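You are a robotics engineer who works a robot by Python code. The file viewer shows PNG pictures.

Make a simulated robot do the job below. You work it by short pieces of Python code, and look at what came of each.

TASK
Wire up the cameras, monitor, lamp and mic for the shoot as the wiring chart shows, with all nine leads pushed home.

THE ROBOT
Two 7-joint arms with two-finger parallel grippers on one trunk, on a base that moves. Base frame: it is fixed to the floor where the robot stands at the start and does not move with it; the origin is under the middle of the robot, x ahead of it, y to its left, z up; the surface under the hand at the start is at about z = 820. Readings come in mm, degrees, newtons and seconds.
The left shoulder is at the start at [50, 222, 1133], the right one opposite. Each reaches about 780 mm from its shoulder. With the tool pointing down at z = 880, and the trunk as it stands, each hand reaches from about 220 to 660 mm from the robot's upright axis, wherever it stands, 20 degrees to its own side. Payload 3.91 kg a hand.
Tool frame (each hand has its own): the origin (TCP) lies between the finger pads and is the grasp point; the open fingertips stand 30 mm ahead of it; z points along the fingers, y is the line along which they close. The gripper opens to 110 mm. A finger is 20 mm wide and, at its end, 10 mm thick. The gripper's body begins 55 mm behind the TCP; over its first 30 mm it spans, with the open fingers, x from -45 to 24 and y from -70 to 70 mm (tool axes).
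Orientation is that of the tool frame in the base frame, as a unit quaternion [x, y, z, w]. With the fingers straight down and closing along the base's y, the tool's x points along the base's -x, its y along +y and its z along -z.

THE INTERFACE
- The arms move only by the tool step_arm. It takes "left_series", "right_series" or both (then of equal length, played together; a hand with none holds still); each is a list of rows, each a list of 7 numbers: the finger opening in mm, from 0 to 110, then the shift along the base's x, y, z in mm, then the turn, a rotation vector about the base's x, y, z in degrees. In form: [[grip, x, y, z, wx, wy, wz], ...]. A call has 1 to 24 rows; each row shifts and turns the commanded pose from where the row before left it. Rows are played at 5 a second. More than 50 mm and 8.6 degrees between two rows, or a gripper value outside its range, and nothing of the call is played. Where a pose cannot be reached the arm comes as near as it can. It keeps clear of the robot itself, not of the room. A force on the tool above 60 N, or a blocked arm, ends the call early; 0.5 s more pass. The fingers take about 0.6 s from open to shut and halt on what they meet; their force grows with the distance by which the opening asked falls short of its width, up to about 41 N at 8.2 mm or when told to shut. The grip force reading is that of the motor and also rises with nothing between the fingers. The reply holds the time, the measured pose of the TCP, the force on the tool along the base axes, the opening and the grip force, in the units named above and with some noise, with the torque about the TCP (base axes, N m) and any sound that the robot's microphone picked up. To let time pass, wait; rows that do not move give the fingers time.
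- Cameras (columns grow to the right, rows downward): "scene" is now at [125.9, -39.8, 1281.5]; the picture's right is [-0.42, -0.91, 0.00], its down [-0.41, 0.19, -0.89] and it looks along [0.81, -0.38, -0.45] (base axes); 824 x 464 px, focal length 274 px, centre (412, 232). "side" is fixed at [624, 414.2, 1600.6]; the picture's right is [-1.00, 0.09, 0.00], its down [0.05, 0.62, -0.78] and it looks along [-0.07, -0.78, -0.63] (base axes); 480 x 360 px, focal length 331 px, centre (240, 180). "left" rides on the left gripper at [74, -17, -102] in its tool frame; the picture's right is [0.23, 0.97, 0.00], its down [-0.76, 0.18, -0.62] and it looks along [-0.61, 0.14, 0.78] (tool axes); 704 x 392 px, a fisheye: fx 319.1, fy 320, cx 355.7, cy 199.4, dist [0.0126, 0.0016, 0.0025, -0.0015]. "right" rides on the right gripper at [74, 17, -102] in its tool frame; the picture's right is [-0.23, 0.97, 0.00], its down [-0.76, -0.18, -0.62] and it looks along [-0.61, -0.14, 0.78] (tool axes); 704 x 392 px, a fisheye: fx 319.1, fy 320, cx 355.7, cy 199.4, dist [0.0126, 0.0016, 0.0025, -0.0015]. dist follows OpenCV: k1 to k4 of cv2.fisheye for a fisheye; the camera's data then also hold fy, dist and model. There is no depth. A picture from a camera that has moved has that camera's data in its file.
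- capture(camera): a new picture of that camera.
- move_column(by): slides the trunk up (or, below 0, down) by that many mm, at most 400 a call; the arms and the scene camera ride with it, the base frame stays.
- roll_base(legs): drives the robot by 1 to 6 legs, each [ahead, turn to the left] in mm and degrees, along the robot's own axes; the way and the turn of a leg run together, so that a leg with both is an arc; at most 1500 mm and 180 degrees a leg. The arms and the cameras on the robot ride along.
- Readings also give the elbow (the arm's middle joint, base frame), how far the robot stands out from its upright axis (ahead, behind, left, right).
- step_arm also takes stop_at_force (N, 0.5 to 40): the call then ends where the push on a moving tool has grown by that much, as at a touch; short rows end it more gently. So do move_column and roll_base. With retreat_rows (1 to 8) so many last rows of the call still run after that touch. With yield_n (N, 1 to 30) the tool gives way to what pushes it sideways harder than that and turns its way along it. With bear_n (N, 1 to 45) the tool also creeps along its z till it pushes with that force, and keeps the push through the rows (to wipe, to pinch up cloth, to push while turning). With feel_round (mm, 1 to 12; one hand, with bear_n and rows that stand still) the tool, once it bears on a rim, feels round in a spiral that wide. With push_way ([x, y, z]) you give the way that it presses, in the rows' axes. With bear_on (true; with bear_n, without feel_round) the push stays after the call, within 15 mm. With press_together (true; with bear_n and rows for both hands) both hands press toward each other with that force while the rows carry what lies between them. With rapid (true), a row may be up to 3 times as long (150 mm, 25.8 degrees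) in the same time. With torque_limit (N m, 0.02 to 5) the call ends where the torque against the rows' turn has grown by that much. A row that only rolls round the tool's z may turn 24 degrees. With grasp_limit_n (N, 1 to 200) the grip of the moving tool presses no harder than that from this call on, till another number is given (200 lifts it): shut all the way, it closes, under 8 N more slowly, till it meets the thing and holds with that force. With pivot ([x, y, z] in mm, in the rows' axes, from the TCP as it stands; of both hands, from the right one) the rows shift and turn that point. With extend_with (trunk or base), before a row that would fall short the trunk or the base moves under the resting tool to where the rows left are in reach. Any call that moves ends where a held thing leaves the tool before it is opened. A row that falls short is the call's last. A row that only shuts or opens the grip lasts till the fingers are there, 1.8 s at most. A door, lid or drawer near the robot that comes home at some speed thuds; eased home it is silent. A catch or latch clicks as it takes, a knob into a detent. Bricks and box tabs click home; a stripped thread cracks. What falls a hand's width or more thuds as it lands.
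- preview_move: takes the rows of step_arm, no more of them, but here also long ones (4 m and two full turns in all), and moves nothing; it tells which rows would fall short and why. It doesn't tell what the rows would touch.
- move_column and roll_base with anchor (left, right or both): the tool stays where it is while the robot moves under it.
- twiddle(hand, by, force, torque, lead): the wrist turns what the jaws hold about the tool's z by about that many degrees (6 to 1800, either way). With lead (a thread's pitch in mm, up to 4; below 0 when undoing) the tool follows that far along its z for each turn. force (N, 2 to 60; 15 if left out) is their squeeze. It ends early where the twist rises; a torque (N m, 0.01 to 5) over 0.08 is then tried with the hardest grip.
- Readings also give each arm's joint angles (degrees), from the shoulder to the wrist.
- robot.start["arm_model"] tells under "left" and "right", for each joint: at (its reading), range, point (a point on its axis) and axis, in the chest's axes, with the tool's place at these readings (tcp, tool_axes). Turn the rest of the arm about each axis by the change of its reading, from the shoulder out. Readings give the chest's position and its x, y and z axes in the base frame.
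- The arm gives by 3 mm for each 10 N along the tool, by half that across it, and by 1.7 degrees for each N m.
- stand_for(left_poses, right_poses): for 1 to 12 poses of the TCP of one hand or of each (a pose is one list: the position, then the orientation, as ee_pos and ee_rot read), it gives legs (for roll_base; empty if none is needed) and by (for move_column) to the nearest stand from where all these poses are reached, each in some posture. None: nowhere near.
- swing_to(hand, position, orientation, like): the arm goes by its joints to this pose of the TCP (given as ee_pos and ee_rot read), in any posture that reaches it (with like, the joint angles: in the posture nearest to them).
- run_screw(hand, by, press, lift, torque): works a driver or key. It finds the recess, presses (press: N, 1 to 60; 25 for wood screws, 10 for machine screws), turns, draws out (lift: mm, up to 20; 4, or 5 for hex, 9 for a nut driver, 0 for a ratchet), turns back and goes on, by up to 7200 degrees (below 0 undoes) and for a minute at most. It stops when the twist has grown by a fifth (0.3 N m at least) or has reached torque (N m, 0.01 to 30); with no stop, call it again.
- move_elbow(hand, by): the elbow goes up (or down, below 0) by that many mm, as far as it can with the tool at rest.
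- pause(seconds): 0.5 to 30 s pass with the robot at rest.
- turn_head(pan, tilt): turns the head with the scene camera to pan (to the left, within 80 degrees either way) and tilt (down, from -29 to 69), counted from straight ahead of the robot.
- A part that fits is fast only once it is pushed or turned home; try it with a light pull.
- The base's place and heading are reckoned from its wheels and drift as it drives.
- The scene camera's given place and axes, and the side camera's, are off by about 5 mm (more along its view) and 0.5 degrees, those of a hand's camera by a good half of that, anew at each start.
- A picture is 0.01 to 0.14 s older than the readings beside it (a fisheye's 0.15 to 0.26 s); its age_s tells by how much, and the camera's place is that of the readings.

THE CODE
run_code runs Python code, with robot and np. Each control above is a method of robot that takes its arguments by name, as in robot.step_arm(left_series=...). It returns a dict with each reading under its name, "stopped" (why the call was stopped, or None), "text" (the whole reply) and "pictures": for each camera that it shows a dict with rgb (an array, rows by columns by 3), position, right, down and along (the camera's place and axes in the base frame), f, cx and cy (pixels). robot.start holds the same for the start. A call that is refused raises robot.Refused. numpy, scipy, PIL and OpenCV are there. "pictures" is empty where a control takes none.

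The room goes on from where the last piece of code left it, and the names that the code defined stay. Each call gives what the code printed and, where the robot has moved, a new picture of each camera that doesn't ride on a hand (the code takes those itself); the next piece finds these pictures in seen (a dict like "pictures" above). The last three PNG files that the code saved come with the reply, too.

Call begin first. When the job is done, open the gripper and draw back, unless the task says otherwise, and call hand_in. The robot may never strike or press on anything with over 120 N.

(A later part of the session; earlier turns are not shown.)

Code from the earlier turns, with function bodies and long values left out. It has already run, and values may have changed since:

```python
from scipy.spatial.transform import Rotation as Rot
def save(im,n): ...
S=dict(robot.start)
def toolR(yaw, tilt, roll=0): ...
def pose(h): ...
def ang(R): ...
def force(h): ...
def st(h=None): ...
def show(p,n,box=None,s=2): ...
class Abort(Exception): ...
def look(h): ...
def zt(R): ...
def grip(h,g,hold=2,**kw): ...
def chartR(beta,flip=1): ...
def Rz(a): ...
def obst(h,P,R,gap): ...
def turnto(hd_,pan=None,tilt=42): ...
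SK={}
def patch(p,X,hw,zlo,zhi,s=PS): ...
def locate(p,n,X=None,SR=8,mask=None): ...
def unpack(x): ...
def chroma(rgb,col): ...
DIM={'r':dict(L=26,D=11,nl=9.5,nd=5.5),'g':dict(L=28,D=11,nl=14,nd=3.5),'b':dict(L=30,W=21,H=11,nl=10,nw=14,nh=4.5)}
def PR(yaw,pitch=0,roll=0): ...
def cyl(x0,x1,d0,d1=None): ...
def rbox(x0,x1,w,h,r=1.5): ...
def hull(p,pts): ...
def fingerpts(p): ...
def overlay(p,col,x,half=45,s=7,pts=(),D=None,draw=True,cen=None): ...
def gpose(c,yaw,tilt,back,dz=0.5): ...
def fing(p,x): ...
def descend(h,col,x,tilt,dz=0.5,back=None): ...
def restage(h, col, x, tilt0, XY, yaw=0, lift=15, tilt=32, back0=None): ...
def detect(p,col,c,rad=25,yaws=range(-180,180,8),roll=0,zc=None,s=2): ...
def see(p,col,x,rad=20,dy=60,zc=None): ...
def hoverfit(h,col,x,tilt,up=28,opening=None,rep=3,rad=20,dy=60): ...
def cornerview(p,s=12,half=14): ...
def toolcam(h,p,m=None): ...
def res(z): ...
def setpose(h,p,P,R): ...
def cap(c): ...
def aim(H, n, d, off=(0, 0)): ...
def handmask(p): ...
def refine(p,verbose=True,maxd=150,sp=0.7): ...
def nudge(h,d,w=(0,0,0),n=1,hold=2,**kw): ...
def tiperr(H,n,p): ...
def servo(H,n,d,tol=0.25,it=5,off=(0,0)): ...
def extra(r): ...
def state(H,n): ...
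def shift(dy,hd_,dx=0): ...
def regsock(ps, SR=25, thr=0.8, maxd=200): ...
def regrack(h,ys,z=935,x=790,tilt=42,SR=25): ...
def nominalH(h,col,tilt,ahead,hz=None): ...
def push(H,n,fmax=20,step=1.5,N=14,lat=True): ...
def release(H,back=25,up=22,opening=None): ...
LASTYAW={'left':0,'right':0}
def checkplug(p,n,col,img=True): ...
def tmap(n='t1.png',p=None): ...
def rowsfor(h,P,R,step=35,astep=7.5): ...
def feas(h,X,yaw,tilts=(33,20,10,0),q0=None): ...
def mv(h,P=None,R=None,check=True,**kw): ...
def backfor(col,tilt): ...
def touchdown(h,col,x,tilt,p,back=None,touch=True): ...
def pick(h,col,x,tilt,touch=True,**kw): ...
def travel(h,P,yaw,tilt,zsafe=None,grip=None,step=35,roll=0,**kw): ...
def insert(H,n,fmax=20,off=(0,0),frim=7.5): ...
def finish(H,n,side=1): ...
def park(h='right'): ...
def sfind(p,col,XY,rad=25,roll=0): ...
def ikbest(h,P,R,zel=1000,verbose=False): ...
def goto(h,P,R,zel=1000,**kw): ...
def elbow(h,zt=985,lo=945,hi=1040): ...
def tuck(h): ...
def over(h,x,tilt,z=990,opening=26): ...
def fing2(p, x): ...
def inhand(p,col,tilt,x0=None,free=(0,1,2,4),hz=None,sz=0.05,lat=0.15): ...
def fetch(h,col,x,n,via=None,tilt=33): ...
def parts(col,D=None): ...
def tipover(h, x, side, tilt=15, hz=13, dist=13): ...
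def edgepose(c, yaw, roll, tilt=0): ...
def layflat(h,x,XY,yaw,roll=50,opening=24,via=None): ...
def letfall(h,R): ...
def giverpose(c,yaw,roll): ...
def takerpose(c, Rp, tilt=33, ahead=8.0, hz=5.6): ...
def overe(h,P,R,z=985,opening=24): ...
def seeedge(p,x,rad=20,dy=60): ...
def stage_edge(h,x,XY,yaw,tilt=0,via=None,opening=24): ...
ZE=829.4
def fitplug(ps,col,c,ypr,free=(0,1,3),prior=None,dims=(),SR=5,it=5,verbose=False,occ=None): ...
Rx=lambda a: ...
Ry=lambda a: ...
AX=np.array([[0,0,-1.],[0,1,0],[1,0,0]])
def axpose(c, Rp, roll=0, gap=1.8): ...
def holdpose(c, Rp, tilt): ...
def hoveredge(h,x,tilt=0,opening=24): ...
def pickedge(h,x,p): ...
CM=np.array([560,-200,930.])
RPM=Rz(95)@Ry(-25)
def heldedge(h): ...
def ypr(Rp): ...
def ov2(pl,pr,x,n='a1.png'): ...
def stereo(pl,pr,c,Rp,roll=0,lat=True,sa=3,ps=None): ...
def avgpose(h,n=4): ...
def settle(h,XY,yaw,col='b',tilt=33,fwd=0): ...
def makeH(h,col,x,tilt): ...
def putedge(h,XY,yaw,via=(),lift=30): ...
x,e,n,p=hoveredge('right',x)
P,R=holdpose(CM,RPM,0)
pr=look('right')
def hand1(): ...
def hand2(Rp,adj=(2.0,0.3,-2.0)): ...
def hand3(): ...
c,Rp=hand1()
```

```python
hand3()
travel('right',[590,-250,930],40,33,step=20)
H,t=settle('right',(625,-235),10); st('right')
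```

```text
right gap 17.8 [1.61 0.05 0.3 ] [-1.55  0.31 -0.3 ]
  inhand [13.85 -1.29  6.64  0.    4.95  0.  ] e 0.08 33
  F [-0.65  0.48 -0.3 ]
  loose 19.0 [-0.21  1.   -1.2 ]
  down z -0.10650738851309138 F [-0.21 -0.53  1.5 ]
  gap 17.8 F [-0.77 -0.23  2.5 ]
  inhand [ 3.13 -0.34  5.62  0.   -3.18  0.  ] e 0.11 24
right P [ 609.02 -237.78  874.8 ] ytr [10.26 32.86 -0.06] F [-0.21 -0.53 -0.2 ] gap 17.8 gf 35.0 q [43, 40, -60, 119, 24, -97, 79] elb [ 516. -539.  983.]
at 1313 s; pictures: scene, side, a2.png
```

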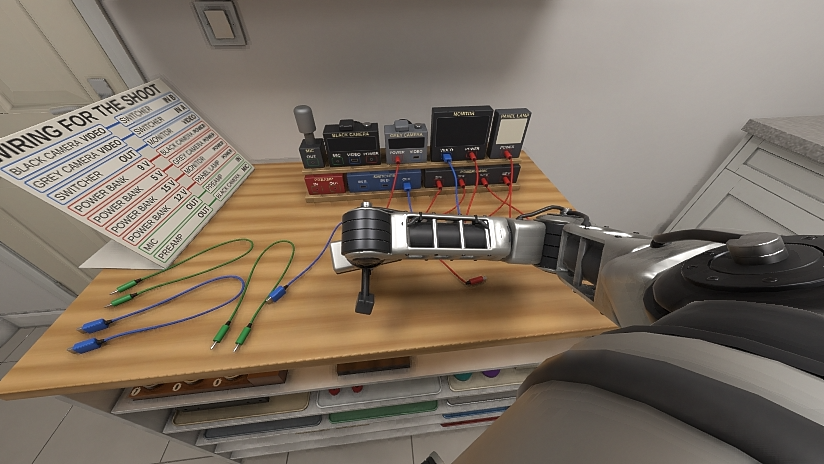

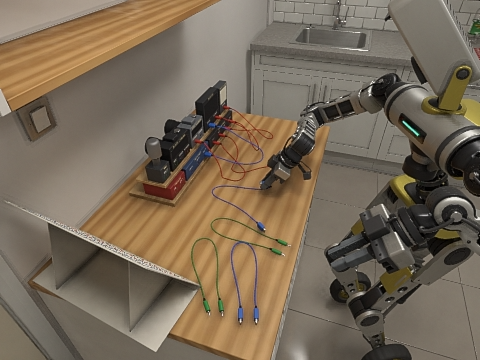

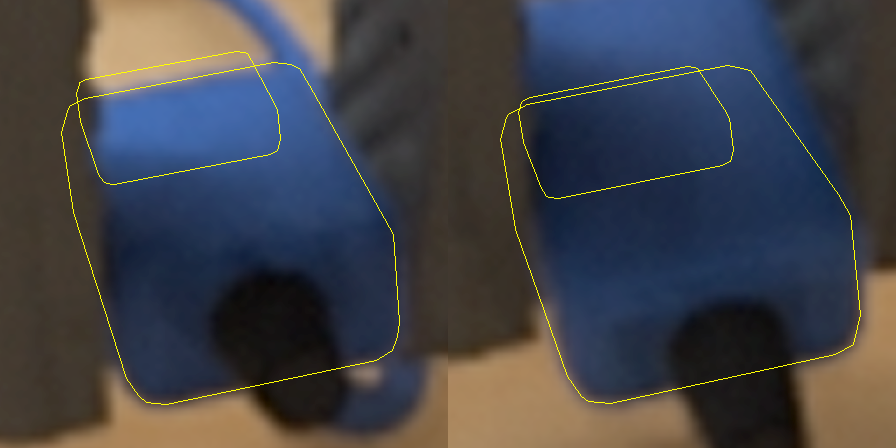

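```python
p=look('right'); show(p,'a1.png',box=(200,100,520,380),s=3); show(cap('side'),'a2.png',box=(190,140,320,250),s=7)
```

```text
at 1313 s; pictures: scene, side, a1.png, a2.png
```

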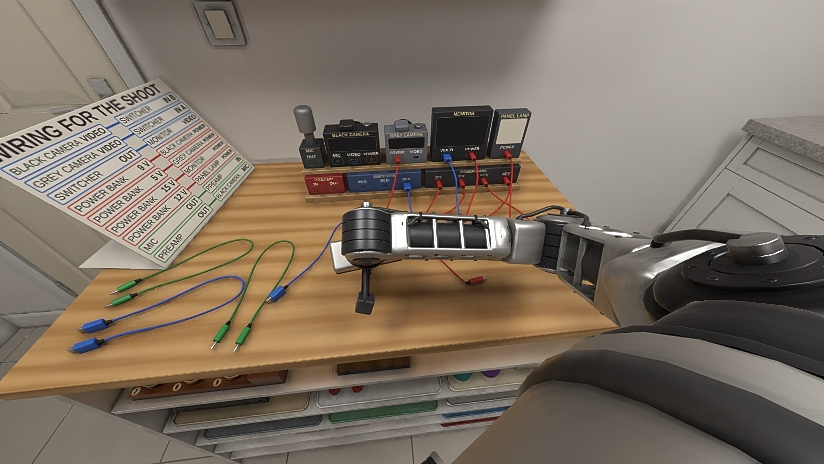

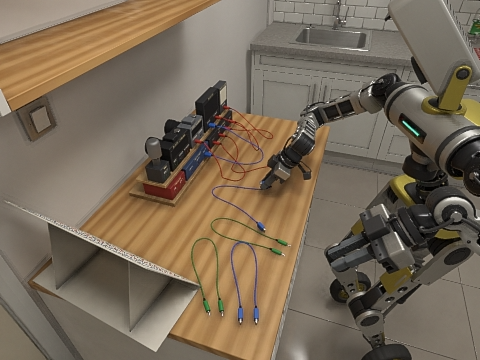

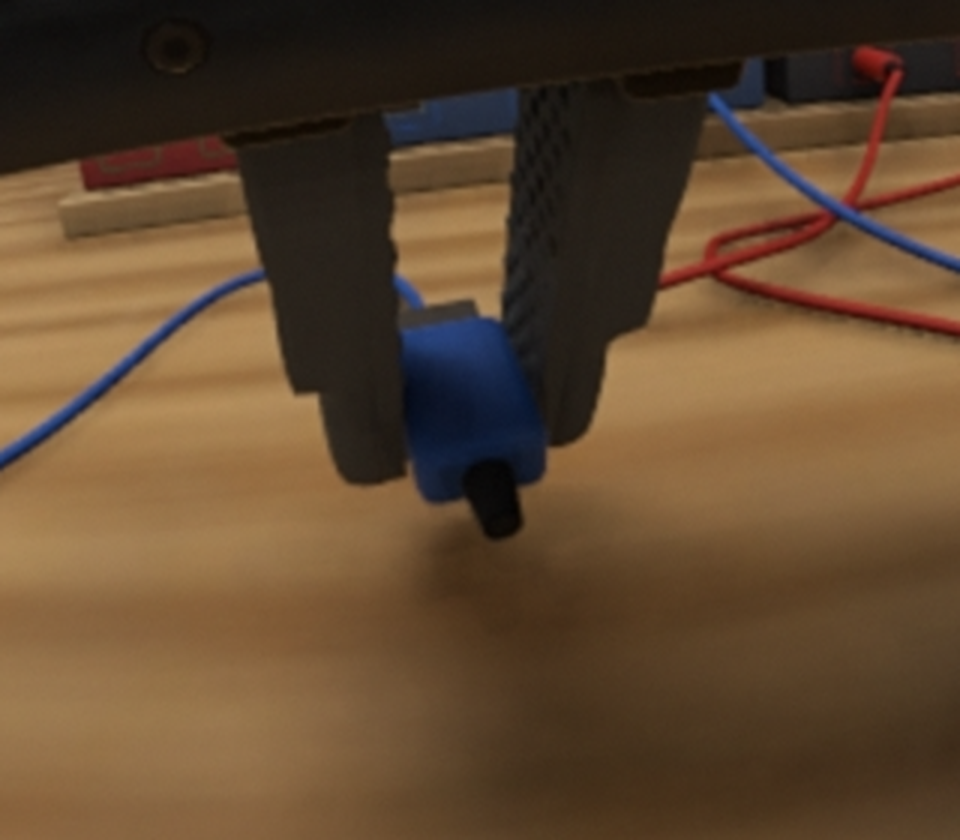

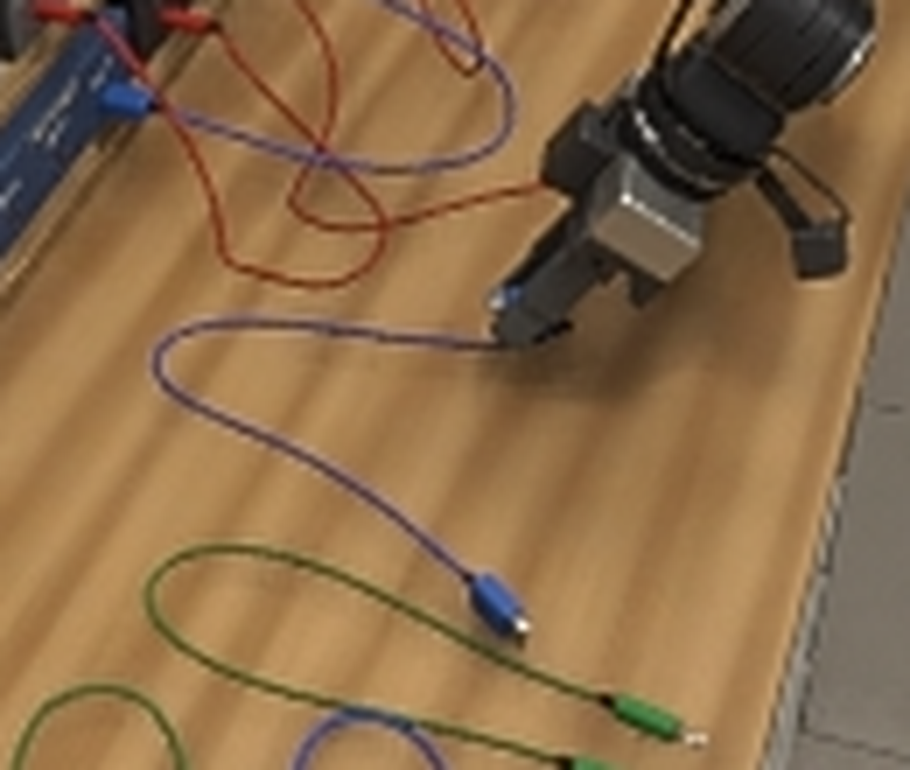

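```python
h='right'
travel(h,[600,-230,1020],5,33,step=25); travel(h,[560,-200,1060],5,33,step=25); show(look(h),'a1.png',s=1)
travel(h,[720,-225,1010],0,33,step=20); travel(h,[775,-230,900],0,33,step=20); st(h)
p=look(h); show(p,'a2.png',s=1.5)
```

```text
right P [ 775.79 -229.    899.3 ] ytr [-0.22 33.09  0.17] F [-0.54  0.75  0.3 ] gap 17.8 gf 34.9 q [53, 30, -48, 83, 26, -89, 62] elb [ 537. -481.  999.]
at 1325 s; pictures: scene, side, a1.png, a2.png
```

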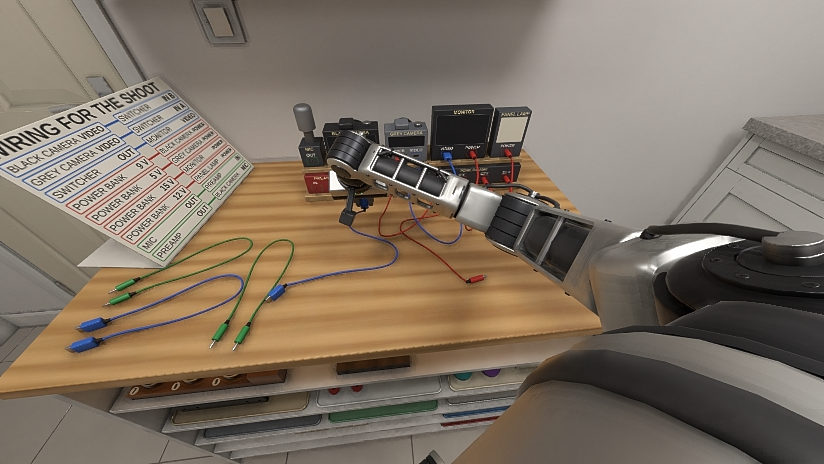

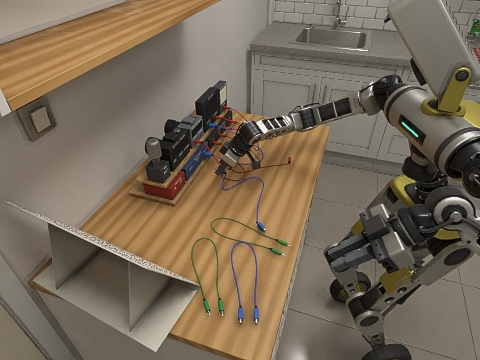

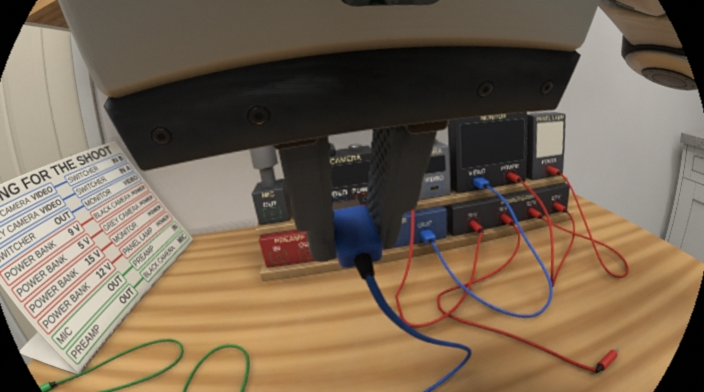

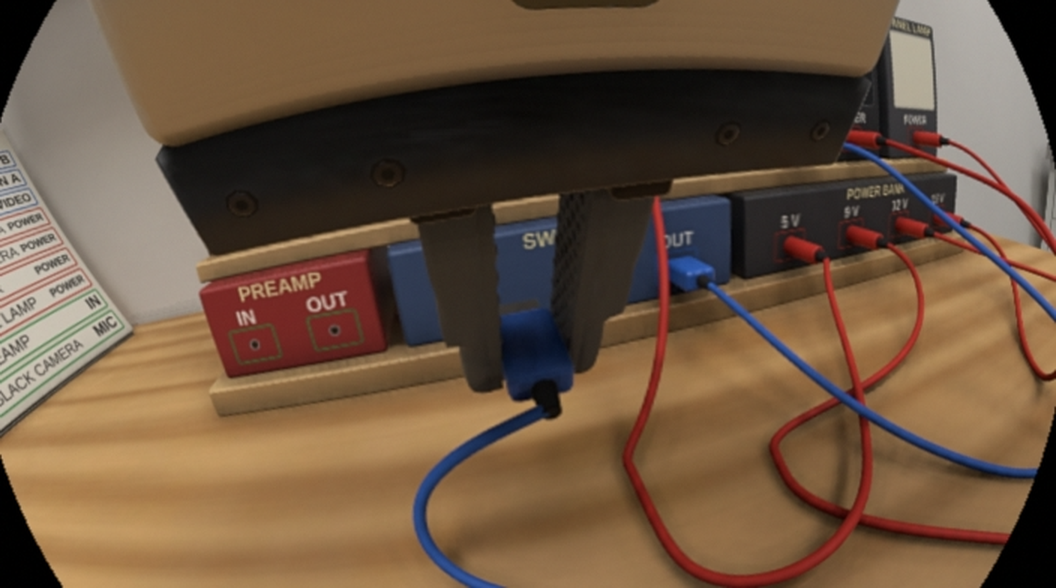

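```python
def settle(h,XY,yaw,col='b',tilt=33,z0=1.5,loose=0.8):
    P,R=gpose(XY,yaw,tilt,8,0.8); travel(h,P+[0,0,20],yaw,tilt,step=15)
    p=look(h); xa_=np.r_[p['P']+30*p['R'][:,2]+Rz(yaw)@[4,0,0],yaw,0,0]; ia=overlay(p,col,xa_,s=5,half=45,draw=False)
    mv(h,P+[0,0,7],R,step=8,fix=False,hold=1); mv(h,P+[0,0,z0],R,step=2,hold=3,fix=False); print('  F',force(h))
    w=DIM[col].get('D') or DIM[col]['W']
    grip(h,w+loose,hold=3); F=force(h); print('  loose',S[h+'_finger_gap'],F)
    if z0>1: nudge(h,[0,0,-(z0-0.5)],n=2,hold=1)
    for k in range(8):
        nudge(h,[0,0,-0.6],hold=4); F=force(h)
        if F[2]>1.4: break
    print('  down z',pose(h)[0][2]-P[2]+0.8,'F',F); t=ang(pose(h)[1])[1]
    grip(h,0,hold=2); print('  gap',S[h+'_finger_gap'],'F',force(h))
    nudge(h,[0,0,22],n=4,hold=2); p=look(h); Hb=inhand(p,col,t); save(np.hstack([ia[:448],Hb['img']]),'a2.png'); return Hb,t
H,t=settle('right',(805,-235),0,z0=2.5)
```

```text
F [-0.04  0.09 -0.3 ]
  loose 18.5 [-0.08  0.95  0.1 ]
  down z -0.006507388513068646 F [ 0.17 -0.14  3.2 ]
  gap 17.8 F [ 0.35 -0.06  2.  ]
  inhand [ 5.29 -0.13  5.69  0.    1.39  0.  ] e 0.16 40
at 1339 s; pictures: scene, side, a2.png
```

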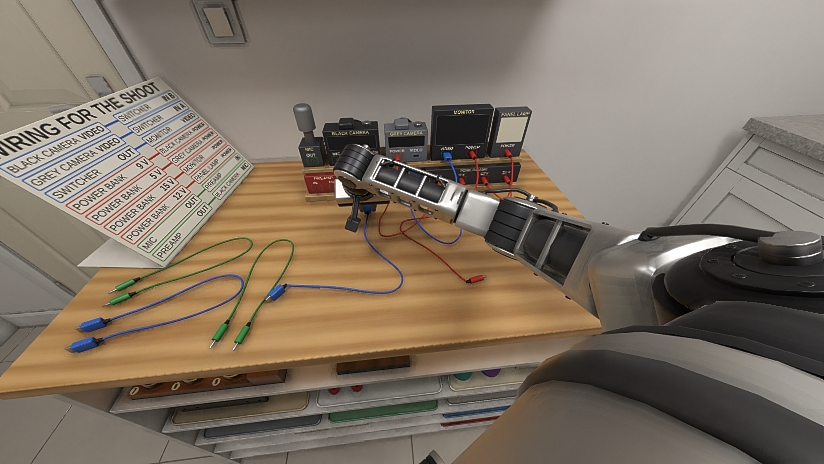

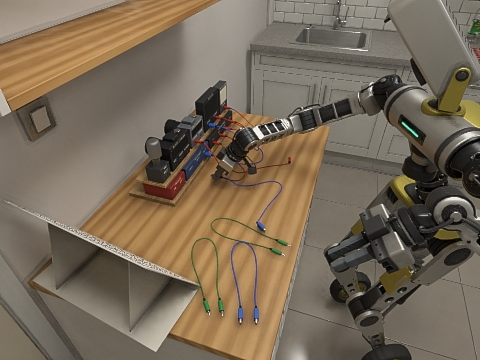

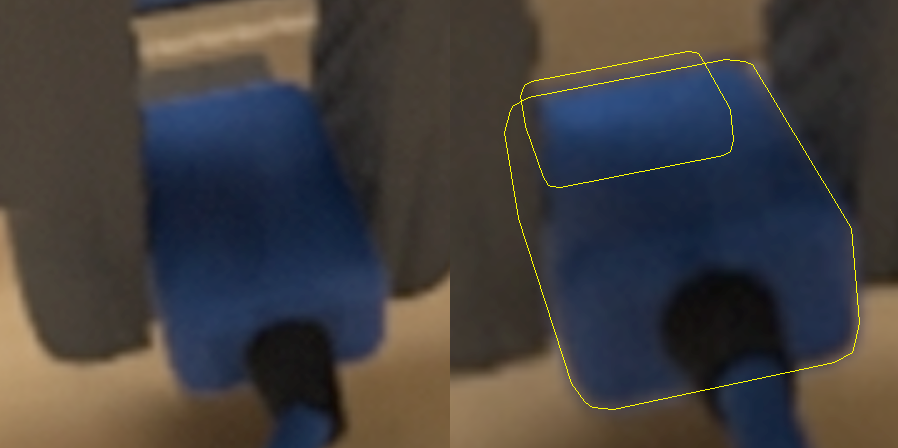

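```python
H=makeH('right','b',[5.3,0,825.7,0,1.4,0],t)
n='INA'; P,R=aim(H,n,0); print(ikbest('right',P+[11,0,0],R))
travel('right',[815,SK[n][1],SK[n][2]+30],0,33,step=15)
ok,p=insert(H,n,off=(0.0,0.2)); print(ok); show(p,'a1.png',s=1.5)
if ok: im=finish(H,n,side=-1); save(im,'a.png')
```

```text
(array([ 61.88,  14.35, -33.54,  42.44,  15.73, -72.13,  41.08]), np.float64(0.012687216254332905))
  refine [('preIN', 0.99, [2.1, -0.4]), ('preOUT', 0.99, [1.9, -0.4]), ('INA', 0.94, [1.5, -0.3]), ('INB', 0.98, [1.3, -0.3])] dP [ 0.63 -1.56  0.03]
  err [-7.73 -1.65 -0.19] rot [-0.02 -0.11  0.  ] F [ 0.21 -0.24 -0.4 ]
  err [-0.32  0.2  -0.22] rot [-0.03 -0.13 -0.01] F [-0.44  1.01  0.1 ]
  tip [-1.62  0.21  1.24] F [0.73 0.32 0.8 ] M [-0.03 -0.01  0.01] gap 17.6
  tip [ 0.37 -0.05  0.76] F [-0.49  0.12  1.3 ] M [ 0.03 -0.03  0.  ] gap 17.6
  tip [ 0.85 -0.19  0.73] F [-1.39  0.7   2.5 ] M [ 0.03 -0.09  0.  ] gap 17.6
  tip [1.93 0.04 0.63] F [-3.29 -1.21  3.2 ] M [-0.02 -0.01 -0.04] gap 17.6
  tip [2.43 0.05 0.63] F [-5.34 -1.01  1.9 ] M [-0.03  0.03 -0.01] gap 17.6
  tip [2.92 0.17 0.69] F [-6.73 -1.07  2.2 ] M [-0.03  0.11 -0.06] gap 17.6
  tip [3.82 0.31 0.71] F [-8.18 -1.26  2.7 ] M [-0.07  0.14 -0.05] gap 17.6
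  tip [4.4  0.29 0.62] F [-10.83  -0.66   1.2 ] M [-0.04  0.25 -0.04] gap 17.6
  tip [4.89 0.29 0.66] F [-12.44  -2.23   1.  ] M [-0.03  0.27 -0.04] gap 17.6
  >>  | heard: snap
  tip [7.92 0.26 0.52] F [-10.12  -0.79  -0.4 ] M [-0.01  0.23  0.  ] gap 17.6
  tip [8.94 0.27 0.41] F [-12.59  -1.64   0.6 ] M [-0.03  0.26  0.  ] gap 17.6
  tip [8.95 0.28 0.39] F [-14.07  -1.74   0.6 ] M [-0.01  0.29 -0.03] gap 17.6
  tip [9.04 0.27 0.37] F [-18.34  -1.96   1.  ] M [-0.04  0.37  0.03] gap 17.6
  tip [9.11 0.3  0.32] F [-23.34  -1.73   1.9 ] M [-0.09  0.43  0.  ] gap 17.6
  snap True depth 9.1 of 8.7
True
  check INA gap to panel -1.6 yaw,pitch [-6.06 -1.84] e 0.6 70 refs 5
at 1365 s; pictures: scene, side, a1.png, a.png
```

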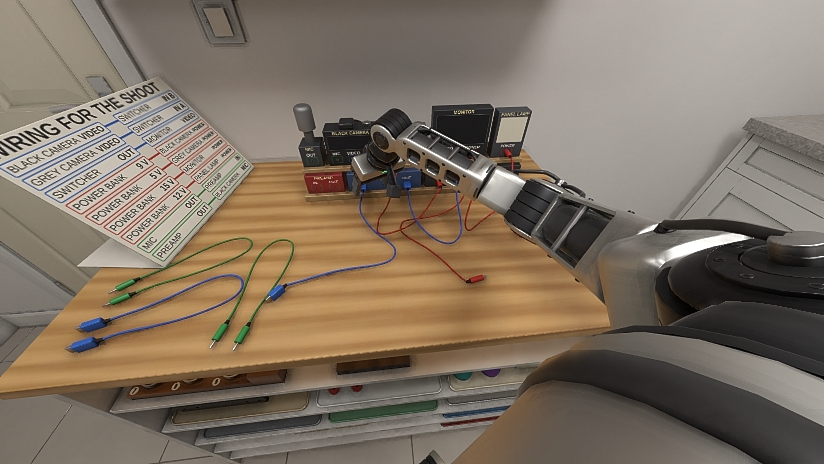

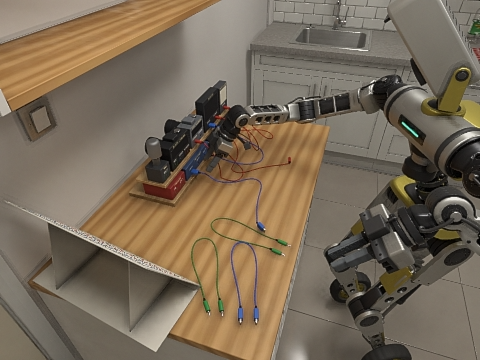

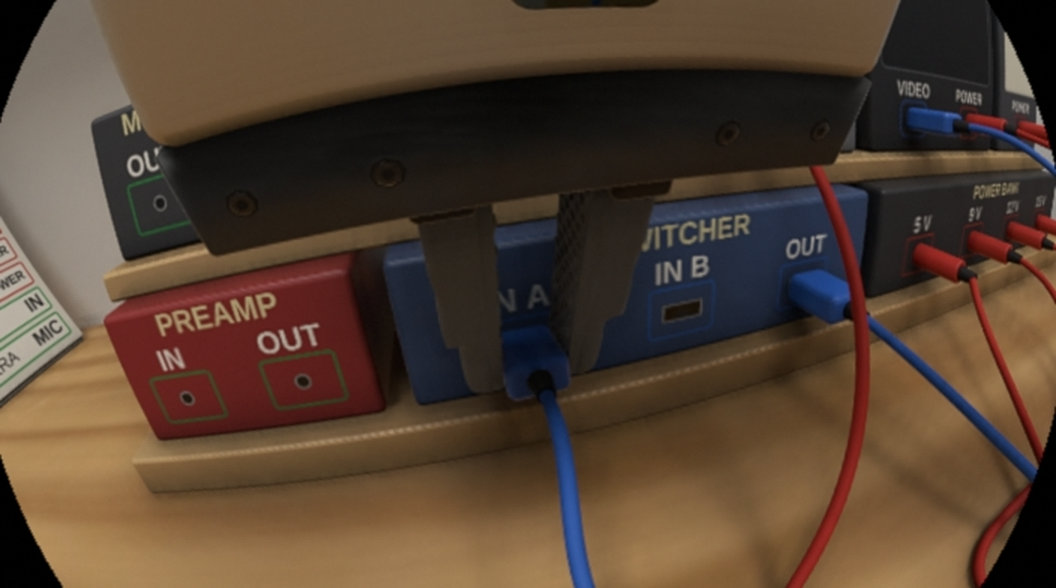

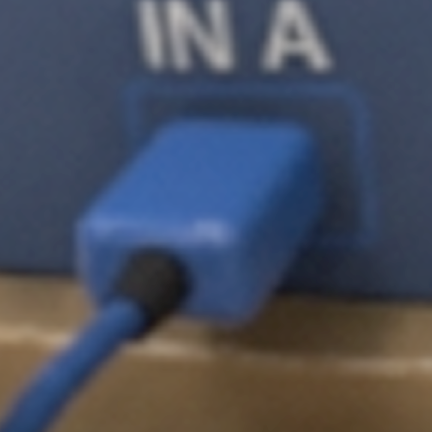

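```python
p=cap('scene'); x=sfind(p,'b',(570,-65),rad=30,roll=90); x[2]=ZE
if np.cos(np.radians(x[3]-135))<0: x[3]+=180
mv('right',[790,-250,985],toolR(20,33),fix=False)
overe('right',*edgepose(x[:3],x[3],0,0),z=960)
x,e,n,p=hoveredge('right',x); show(p,'a2.png',s=1.5); st('right')
```

```text
found [581.  -64.  830.5 140.    0.   90. ] 42
  q [  77.    8.  -70.   71.   72. -103.  -53.] elb [ 549. -346. 1093.]
  see [581.83 -61.44 829.4  141.15   0.    90.  ] score 51 e 0.13 86
   roll-free [581.83 -61.44 829.4  141.16   0.    89.98] 0.13
right P [581.45 -63.89 886.7 ] ytr [139.85  -0.28   0.23] F [-0.24 -0.21  0.  ] gap 24.3 gf 0.0 q [71, 8, -73, 68, 67, -96, -55] elb [ 537. -344. 1060.]
at 1370 s; pictures: scene, side, a1.png, a2.png
```

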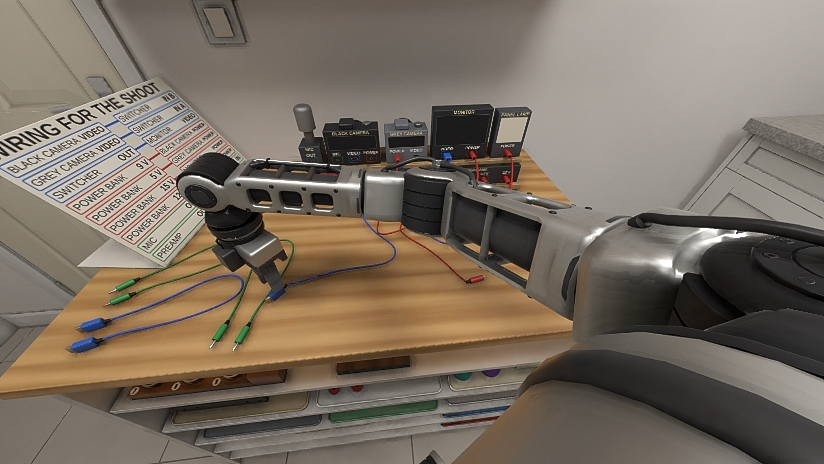

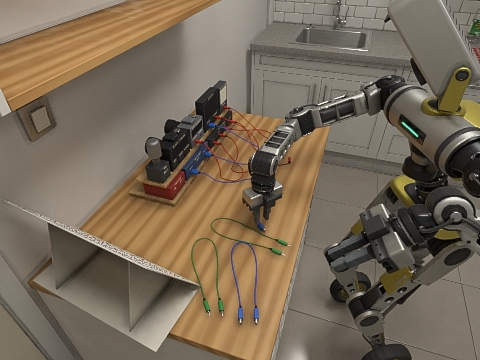

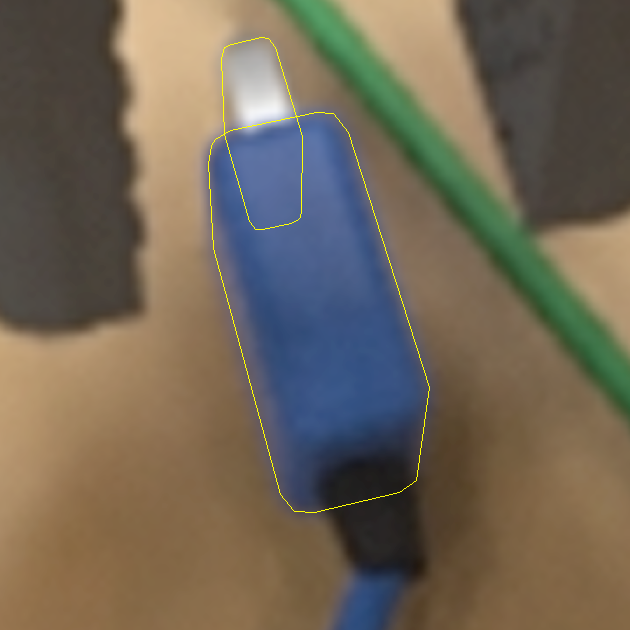

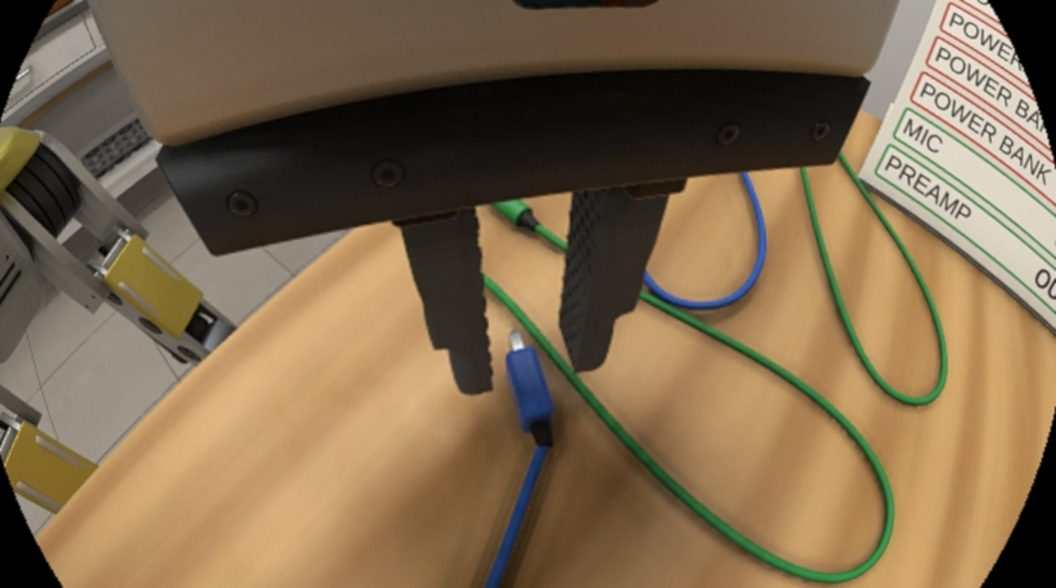

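```python
grip('right',19,hold=0)
x2=x.copy(); x2[2]+=1.0
pickedge('right',x2,p); LASTYAW['right']=141
show(look('right'),'a1.png',s=1)
travel('right',[570,-130,950],115,10,step=20)
P,R=holdpose(CM,RPM,0); travel('right',P,95,25,step=20); st('right')
pr=look('right'); show(pr,'a2.png',s=1.5)
```

```text
gap 10.4 F [ 0.24 -0.55 -0.8 ]
right P [ 561.23 -211.53  953.1 ] ytr [95.31 25.29  0.23] F [-0.45  0.79 -0.3 ] gap 10.4 gf 40.4 q [53, 47, -49, 118, 76, -86, -8] elb [ 537. -562. 1030.]
at 1380 s; pictures: scene, side, a1.png, a2.png
```

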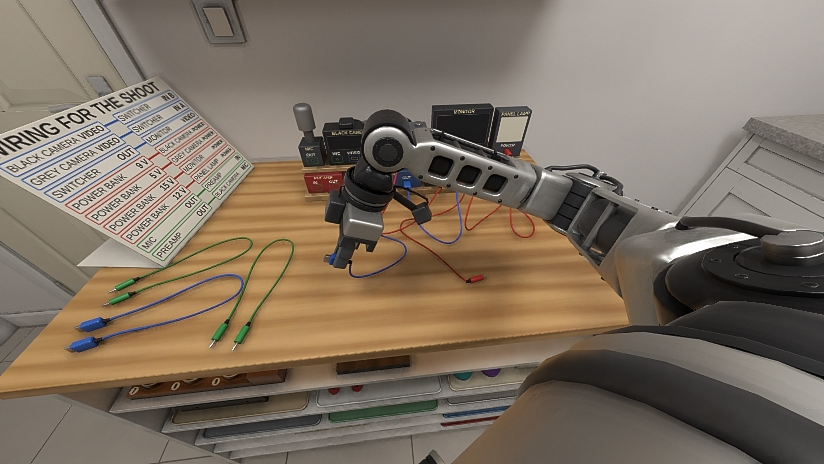

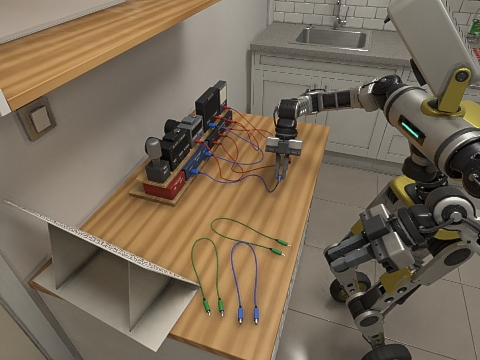

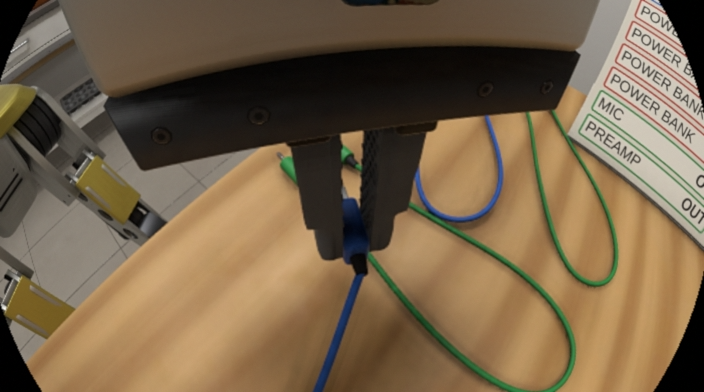

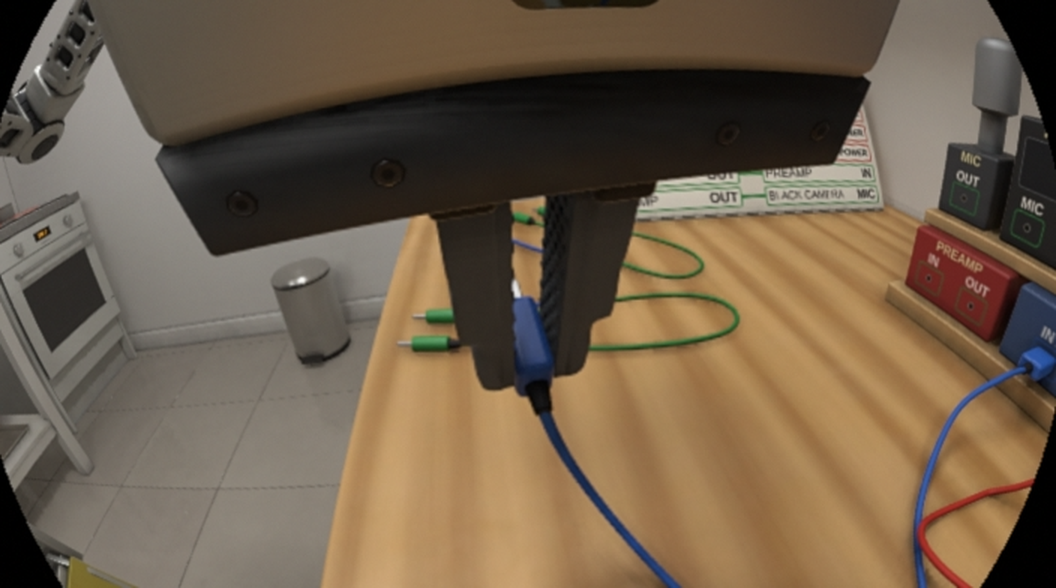

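```python
c,Rp=hand1(); c2,Rp2=hand2(Rp,adj=(2.5,0.3,-1.5))
```

```text
approach None [ 0.29 -0.42  0.2 ] [-0.32 -0.03  0.5 ]
 left gap 3.2 [-2.    0.33  0.1 ] [ 1.65 -0.05 -0.3 ]
 F [-0.16  0.37 -0.2 ] [ 0.67 -0.04 -0.2 ]
at 1398 s; pictures: scene, side, a1.png, a2.png
```

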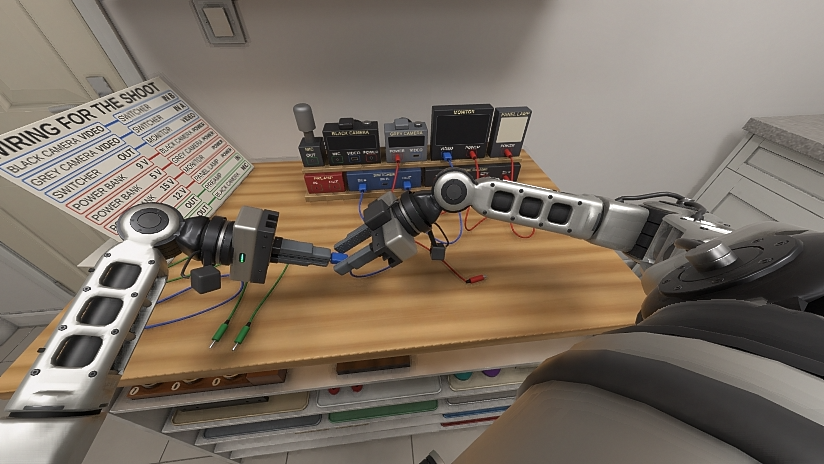

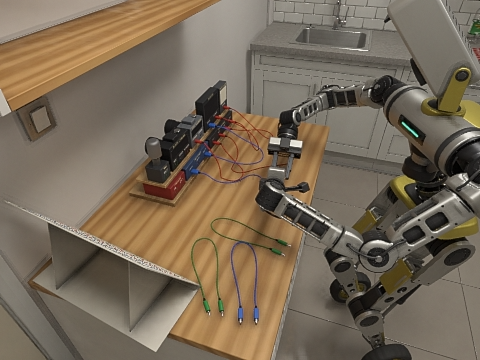

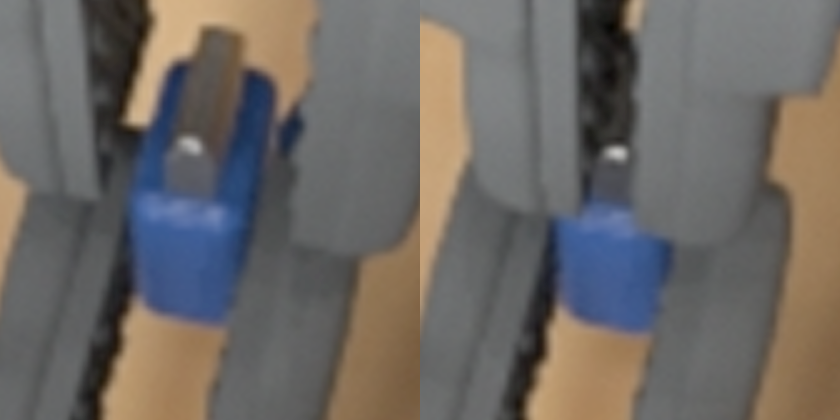

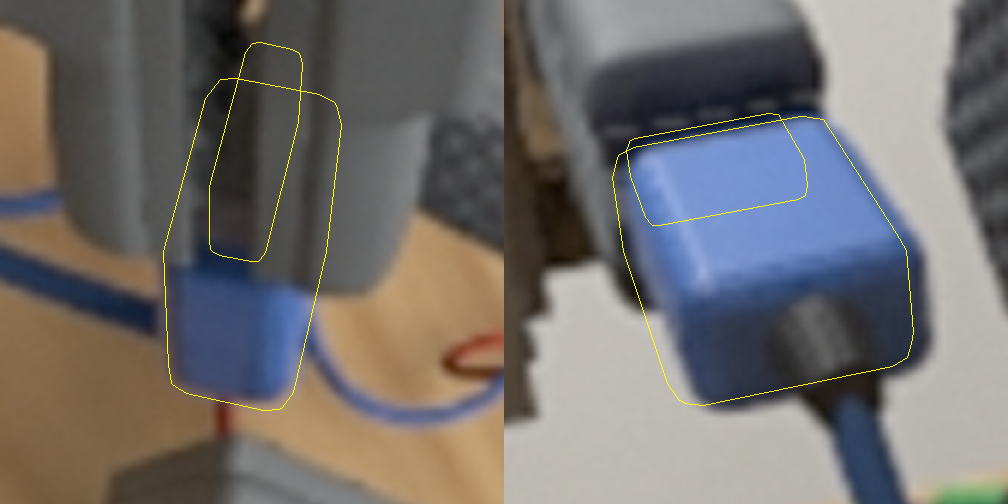

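```python
hand3()
travel('right',[575,-125,925],105,33,step=20); p=look('right'); show(p,'a1.png',s=1.5)
```

```text
right gap 17.9 [ 3.22 -0.13 -0.1 ] [-2.84  0.51 -0.6 ]
at 1408 s; pictures: scene, side, a1.png
```

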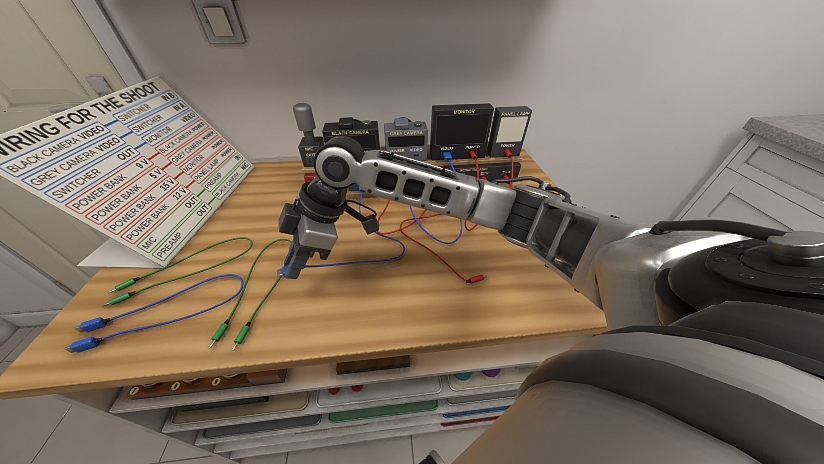

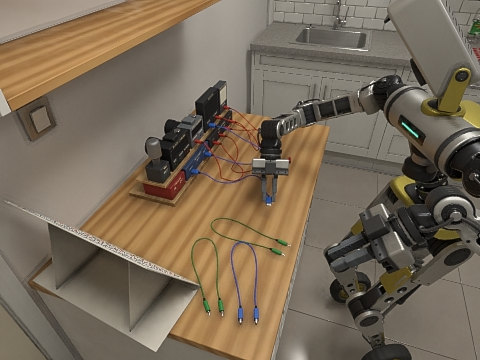

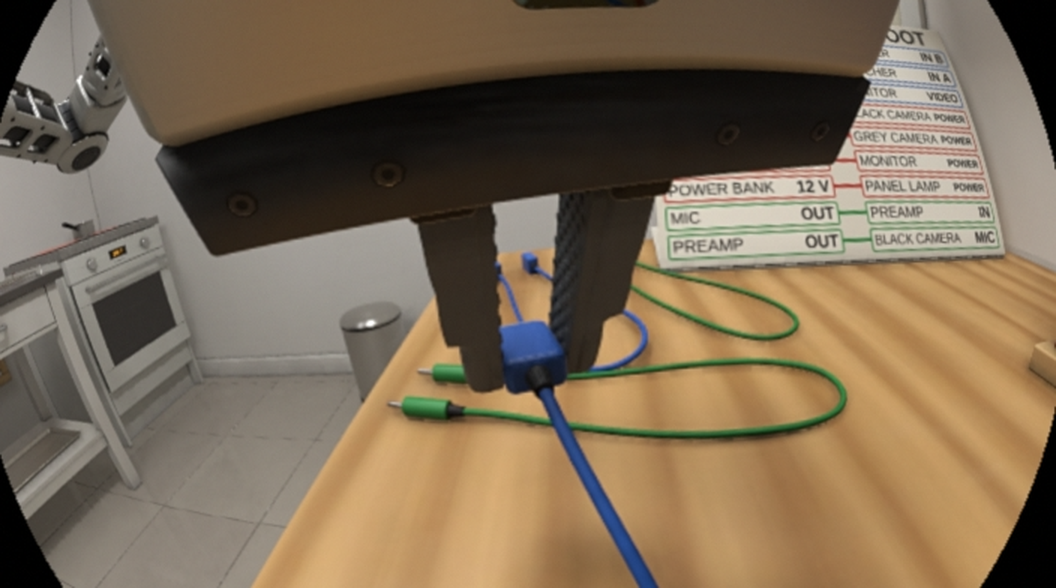

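```python
H,t=settle('right',(575,-100),105,z0=2.0); H0=H
if abs(H['x'][4])<3.5 and 4.5<H['x'][0]<16:
    h='right'; n='gVID'; z=SK[n][2]+28
    travel(h,[600,-140,960],70,33,step=20); travel(h,[680,-250,990],20,33,step=20); travel(h,[760,-360,985],0,33,step=20); travel(h,[SK[n][0]-90,SK[n][1],z+10],0,33,step=20)
    p=look(h); H1=inhand(p,'b',t); show(p,'a1.png',s=1.5); st(h)
```

```text
F [ 0.78 -0.53  0.  ]
  loose 19.6 [-0.22  0.01 -0.2 ]
  down z 0.3934926114869086 F [ 0.22 -0.01  2.2 ]
  gap 17.5 F [0.  0.  2.5]
  inhand [9.56 0.53 5.74 0.   0.83 0.  ] e 0.15 34
  inhand [8.77 0.74 5.82 0.   1.63 0.  ] e 0.08 27
right P [ 831.33 -372.12  962.9 ] ytr [-0.28 33.11 -0.42] F [-0.79 -0.45 -0.3 ] gap 18.0 gf 40.9 q [46, 40, -22, 85, 27, -92, 38] elb [ 527. -540.  999.]
at 1430 s; pictures: scene, side, a2.png, a1.png
```

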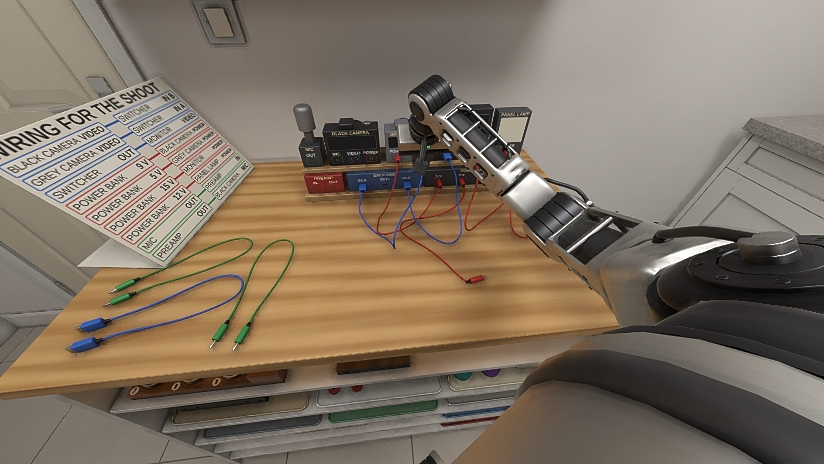

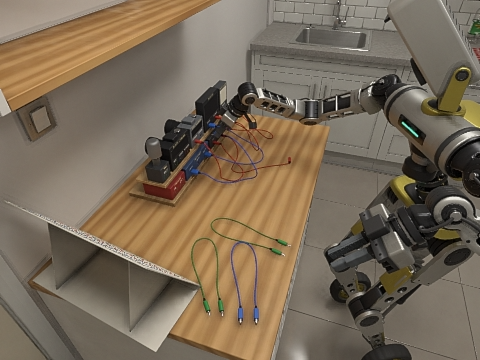

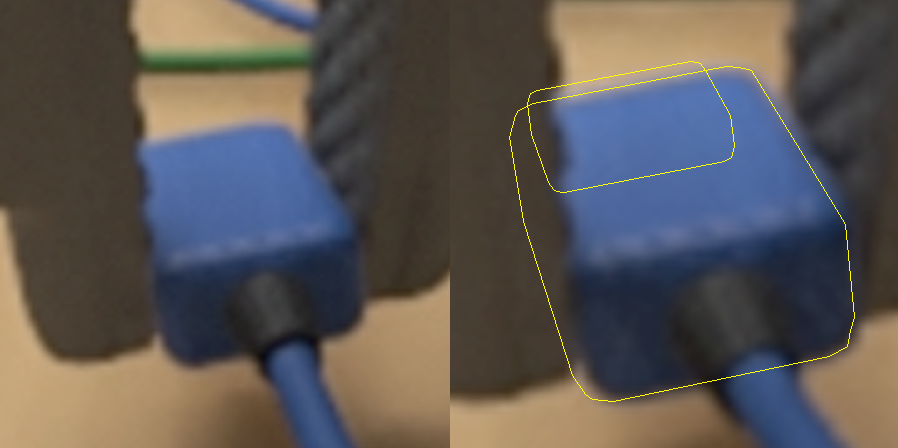

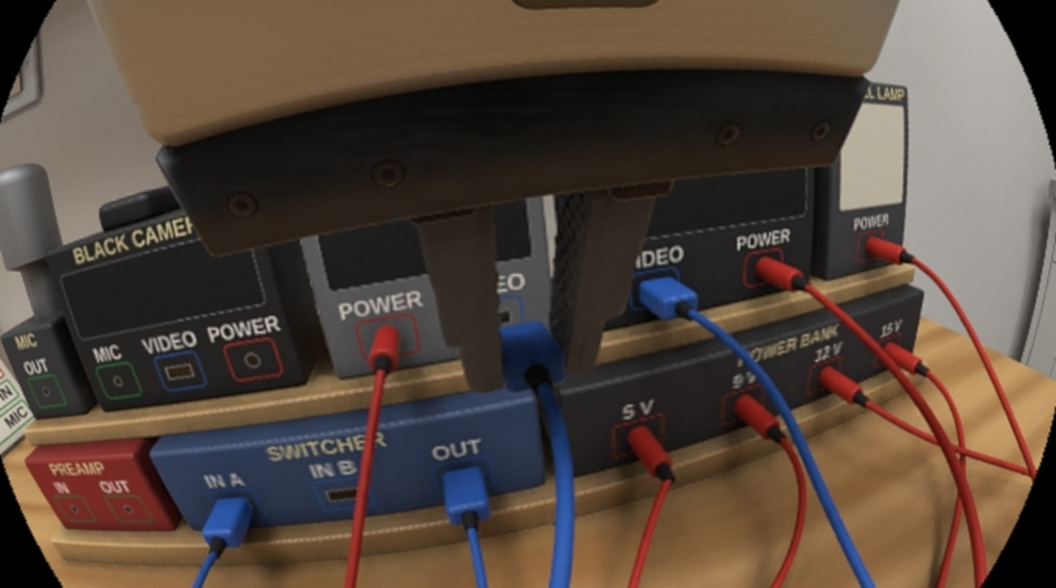

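```python
H=makeH('right','b',(H0['x']+H1['x'])/2,t)
ok,p=insert(H,'gVID',off=(0.17,0.3)); print(ok); show(p,'a1.png',s=1.5)
if ok: im=finish(H,'gVID',side=-1); save(im,'a.png')
```

```text
refine [('INA', 0.95, [2.0, -0.9]), ('OUT', 0.97, [1.1, -1.0]), ('p5', 0.97, [0.5, -0.9]), ('bVID', 0.97, [2.1, -0.3]), ('bPOW', 0.98, [1.8, -0.4]), ('gPOW', 0.95, [1.3, -0.3]), ('gVID', 0.91, [0.9, -0.4])] dP [ 1.05 -1.   -0.12]
  err [-8.69 -0.17  1.03] rot [-0.21  0.2  -0.19] F [0.32 0.03 0.  ]
  err [-0.1   0.12 -0.25] rot [-0.23  0.16 -0.2 ] F [ 0.16  0.39 -0.5 ]
  tip [-1.18  0.7   0.89] F [-0.31 -0.79  1.5 ] M [ 0.02 -0.07 -0.02] gap 17.6
  tip [0.11 0.36 0.77] F [-2.21 -0.19 -0.2 ] M [-0.    0.09  0.  ] gap 17.6
  tip [0.93 0.34 0.64] F [-3.79 -0.55  1.5 ] M [ 0.01  0.07 -0.02] gap 17.6
  tip [1.32 0.39 0.67] F [-4.95  0.36  2.1 ] M [ 0.02  0.05 -0.03] gap 17.6
  tip [2.27 0.36 0.57] F [-7.11 -0.69  2.5 ] M [-0.01  0.13  0.  ] gap 17.6
  tip [2.74 0.37 0.64] F [-8.34 -0.13  0.7 ] M [0.   0.17 0.03] gap 17.6
  tip [3.5  0.38 0.62] F [-11.55  -0.76   2.2 ] M [-0.02  0.24 -0.06] gap 17.6
  tip [5.67 0.31 0.64] F [-9.89  0.94  2.  ] M [0.06 0.2  0.  ] gap 17.6
  >>  | heard: snap
  tip [6.79 0.3  0.62] F [-9.96  0.59  0.4 ] M [0.01 0.23 0.05] gap 17.6
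  tip [7.7  0.31 0.61] F [-11.99   1.01   0.6 ] M [ 0.01  0.32 -0.03] gap 17.6
  tip [7.9  0.31 0.63] F [-15.51  -0.19   0.5 ] M [ 0.01  0.34 -0.03] gap 17.6
  tip [7.98 0.38 0.46] F [-19.77  -1.16   1.1 ] M [-0.02  0.43 -0.1 ] gap 17.6
  tip [7.89 0.44 0.59] F [-22.58  -1.73   1.2 ] M [-0.04  0.49 -0.15] gap 17.6
  snap True depth 7.9 of 8.7
True
  check gVID gap to panel -0.7 yaw,pitch [-3.32 -0.08] e 0.36 71 refs 4
at 1454 s; pictures: scene, side, a1.png, a.png
```

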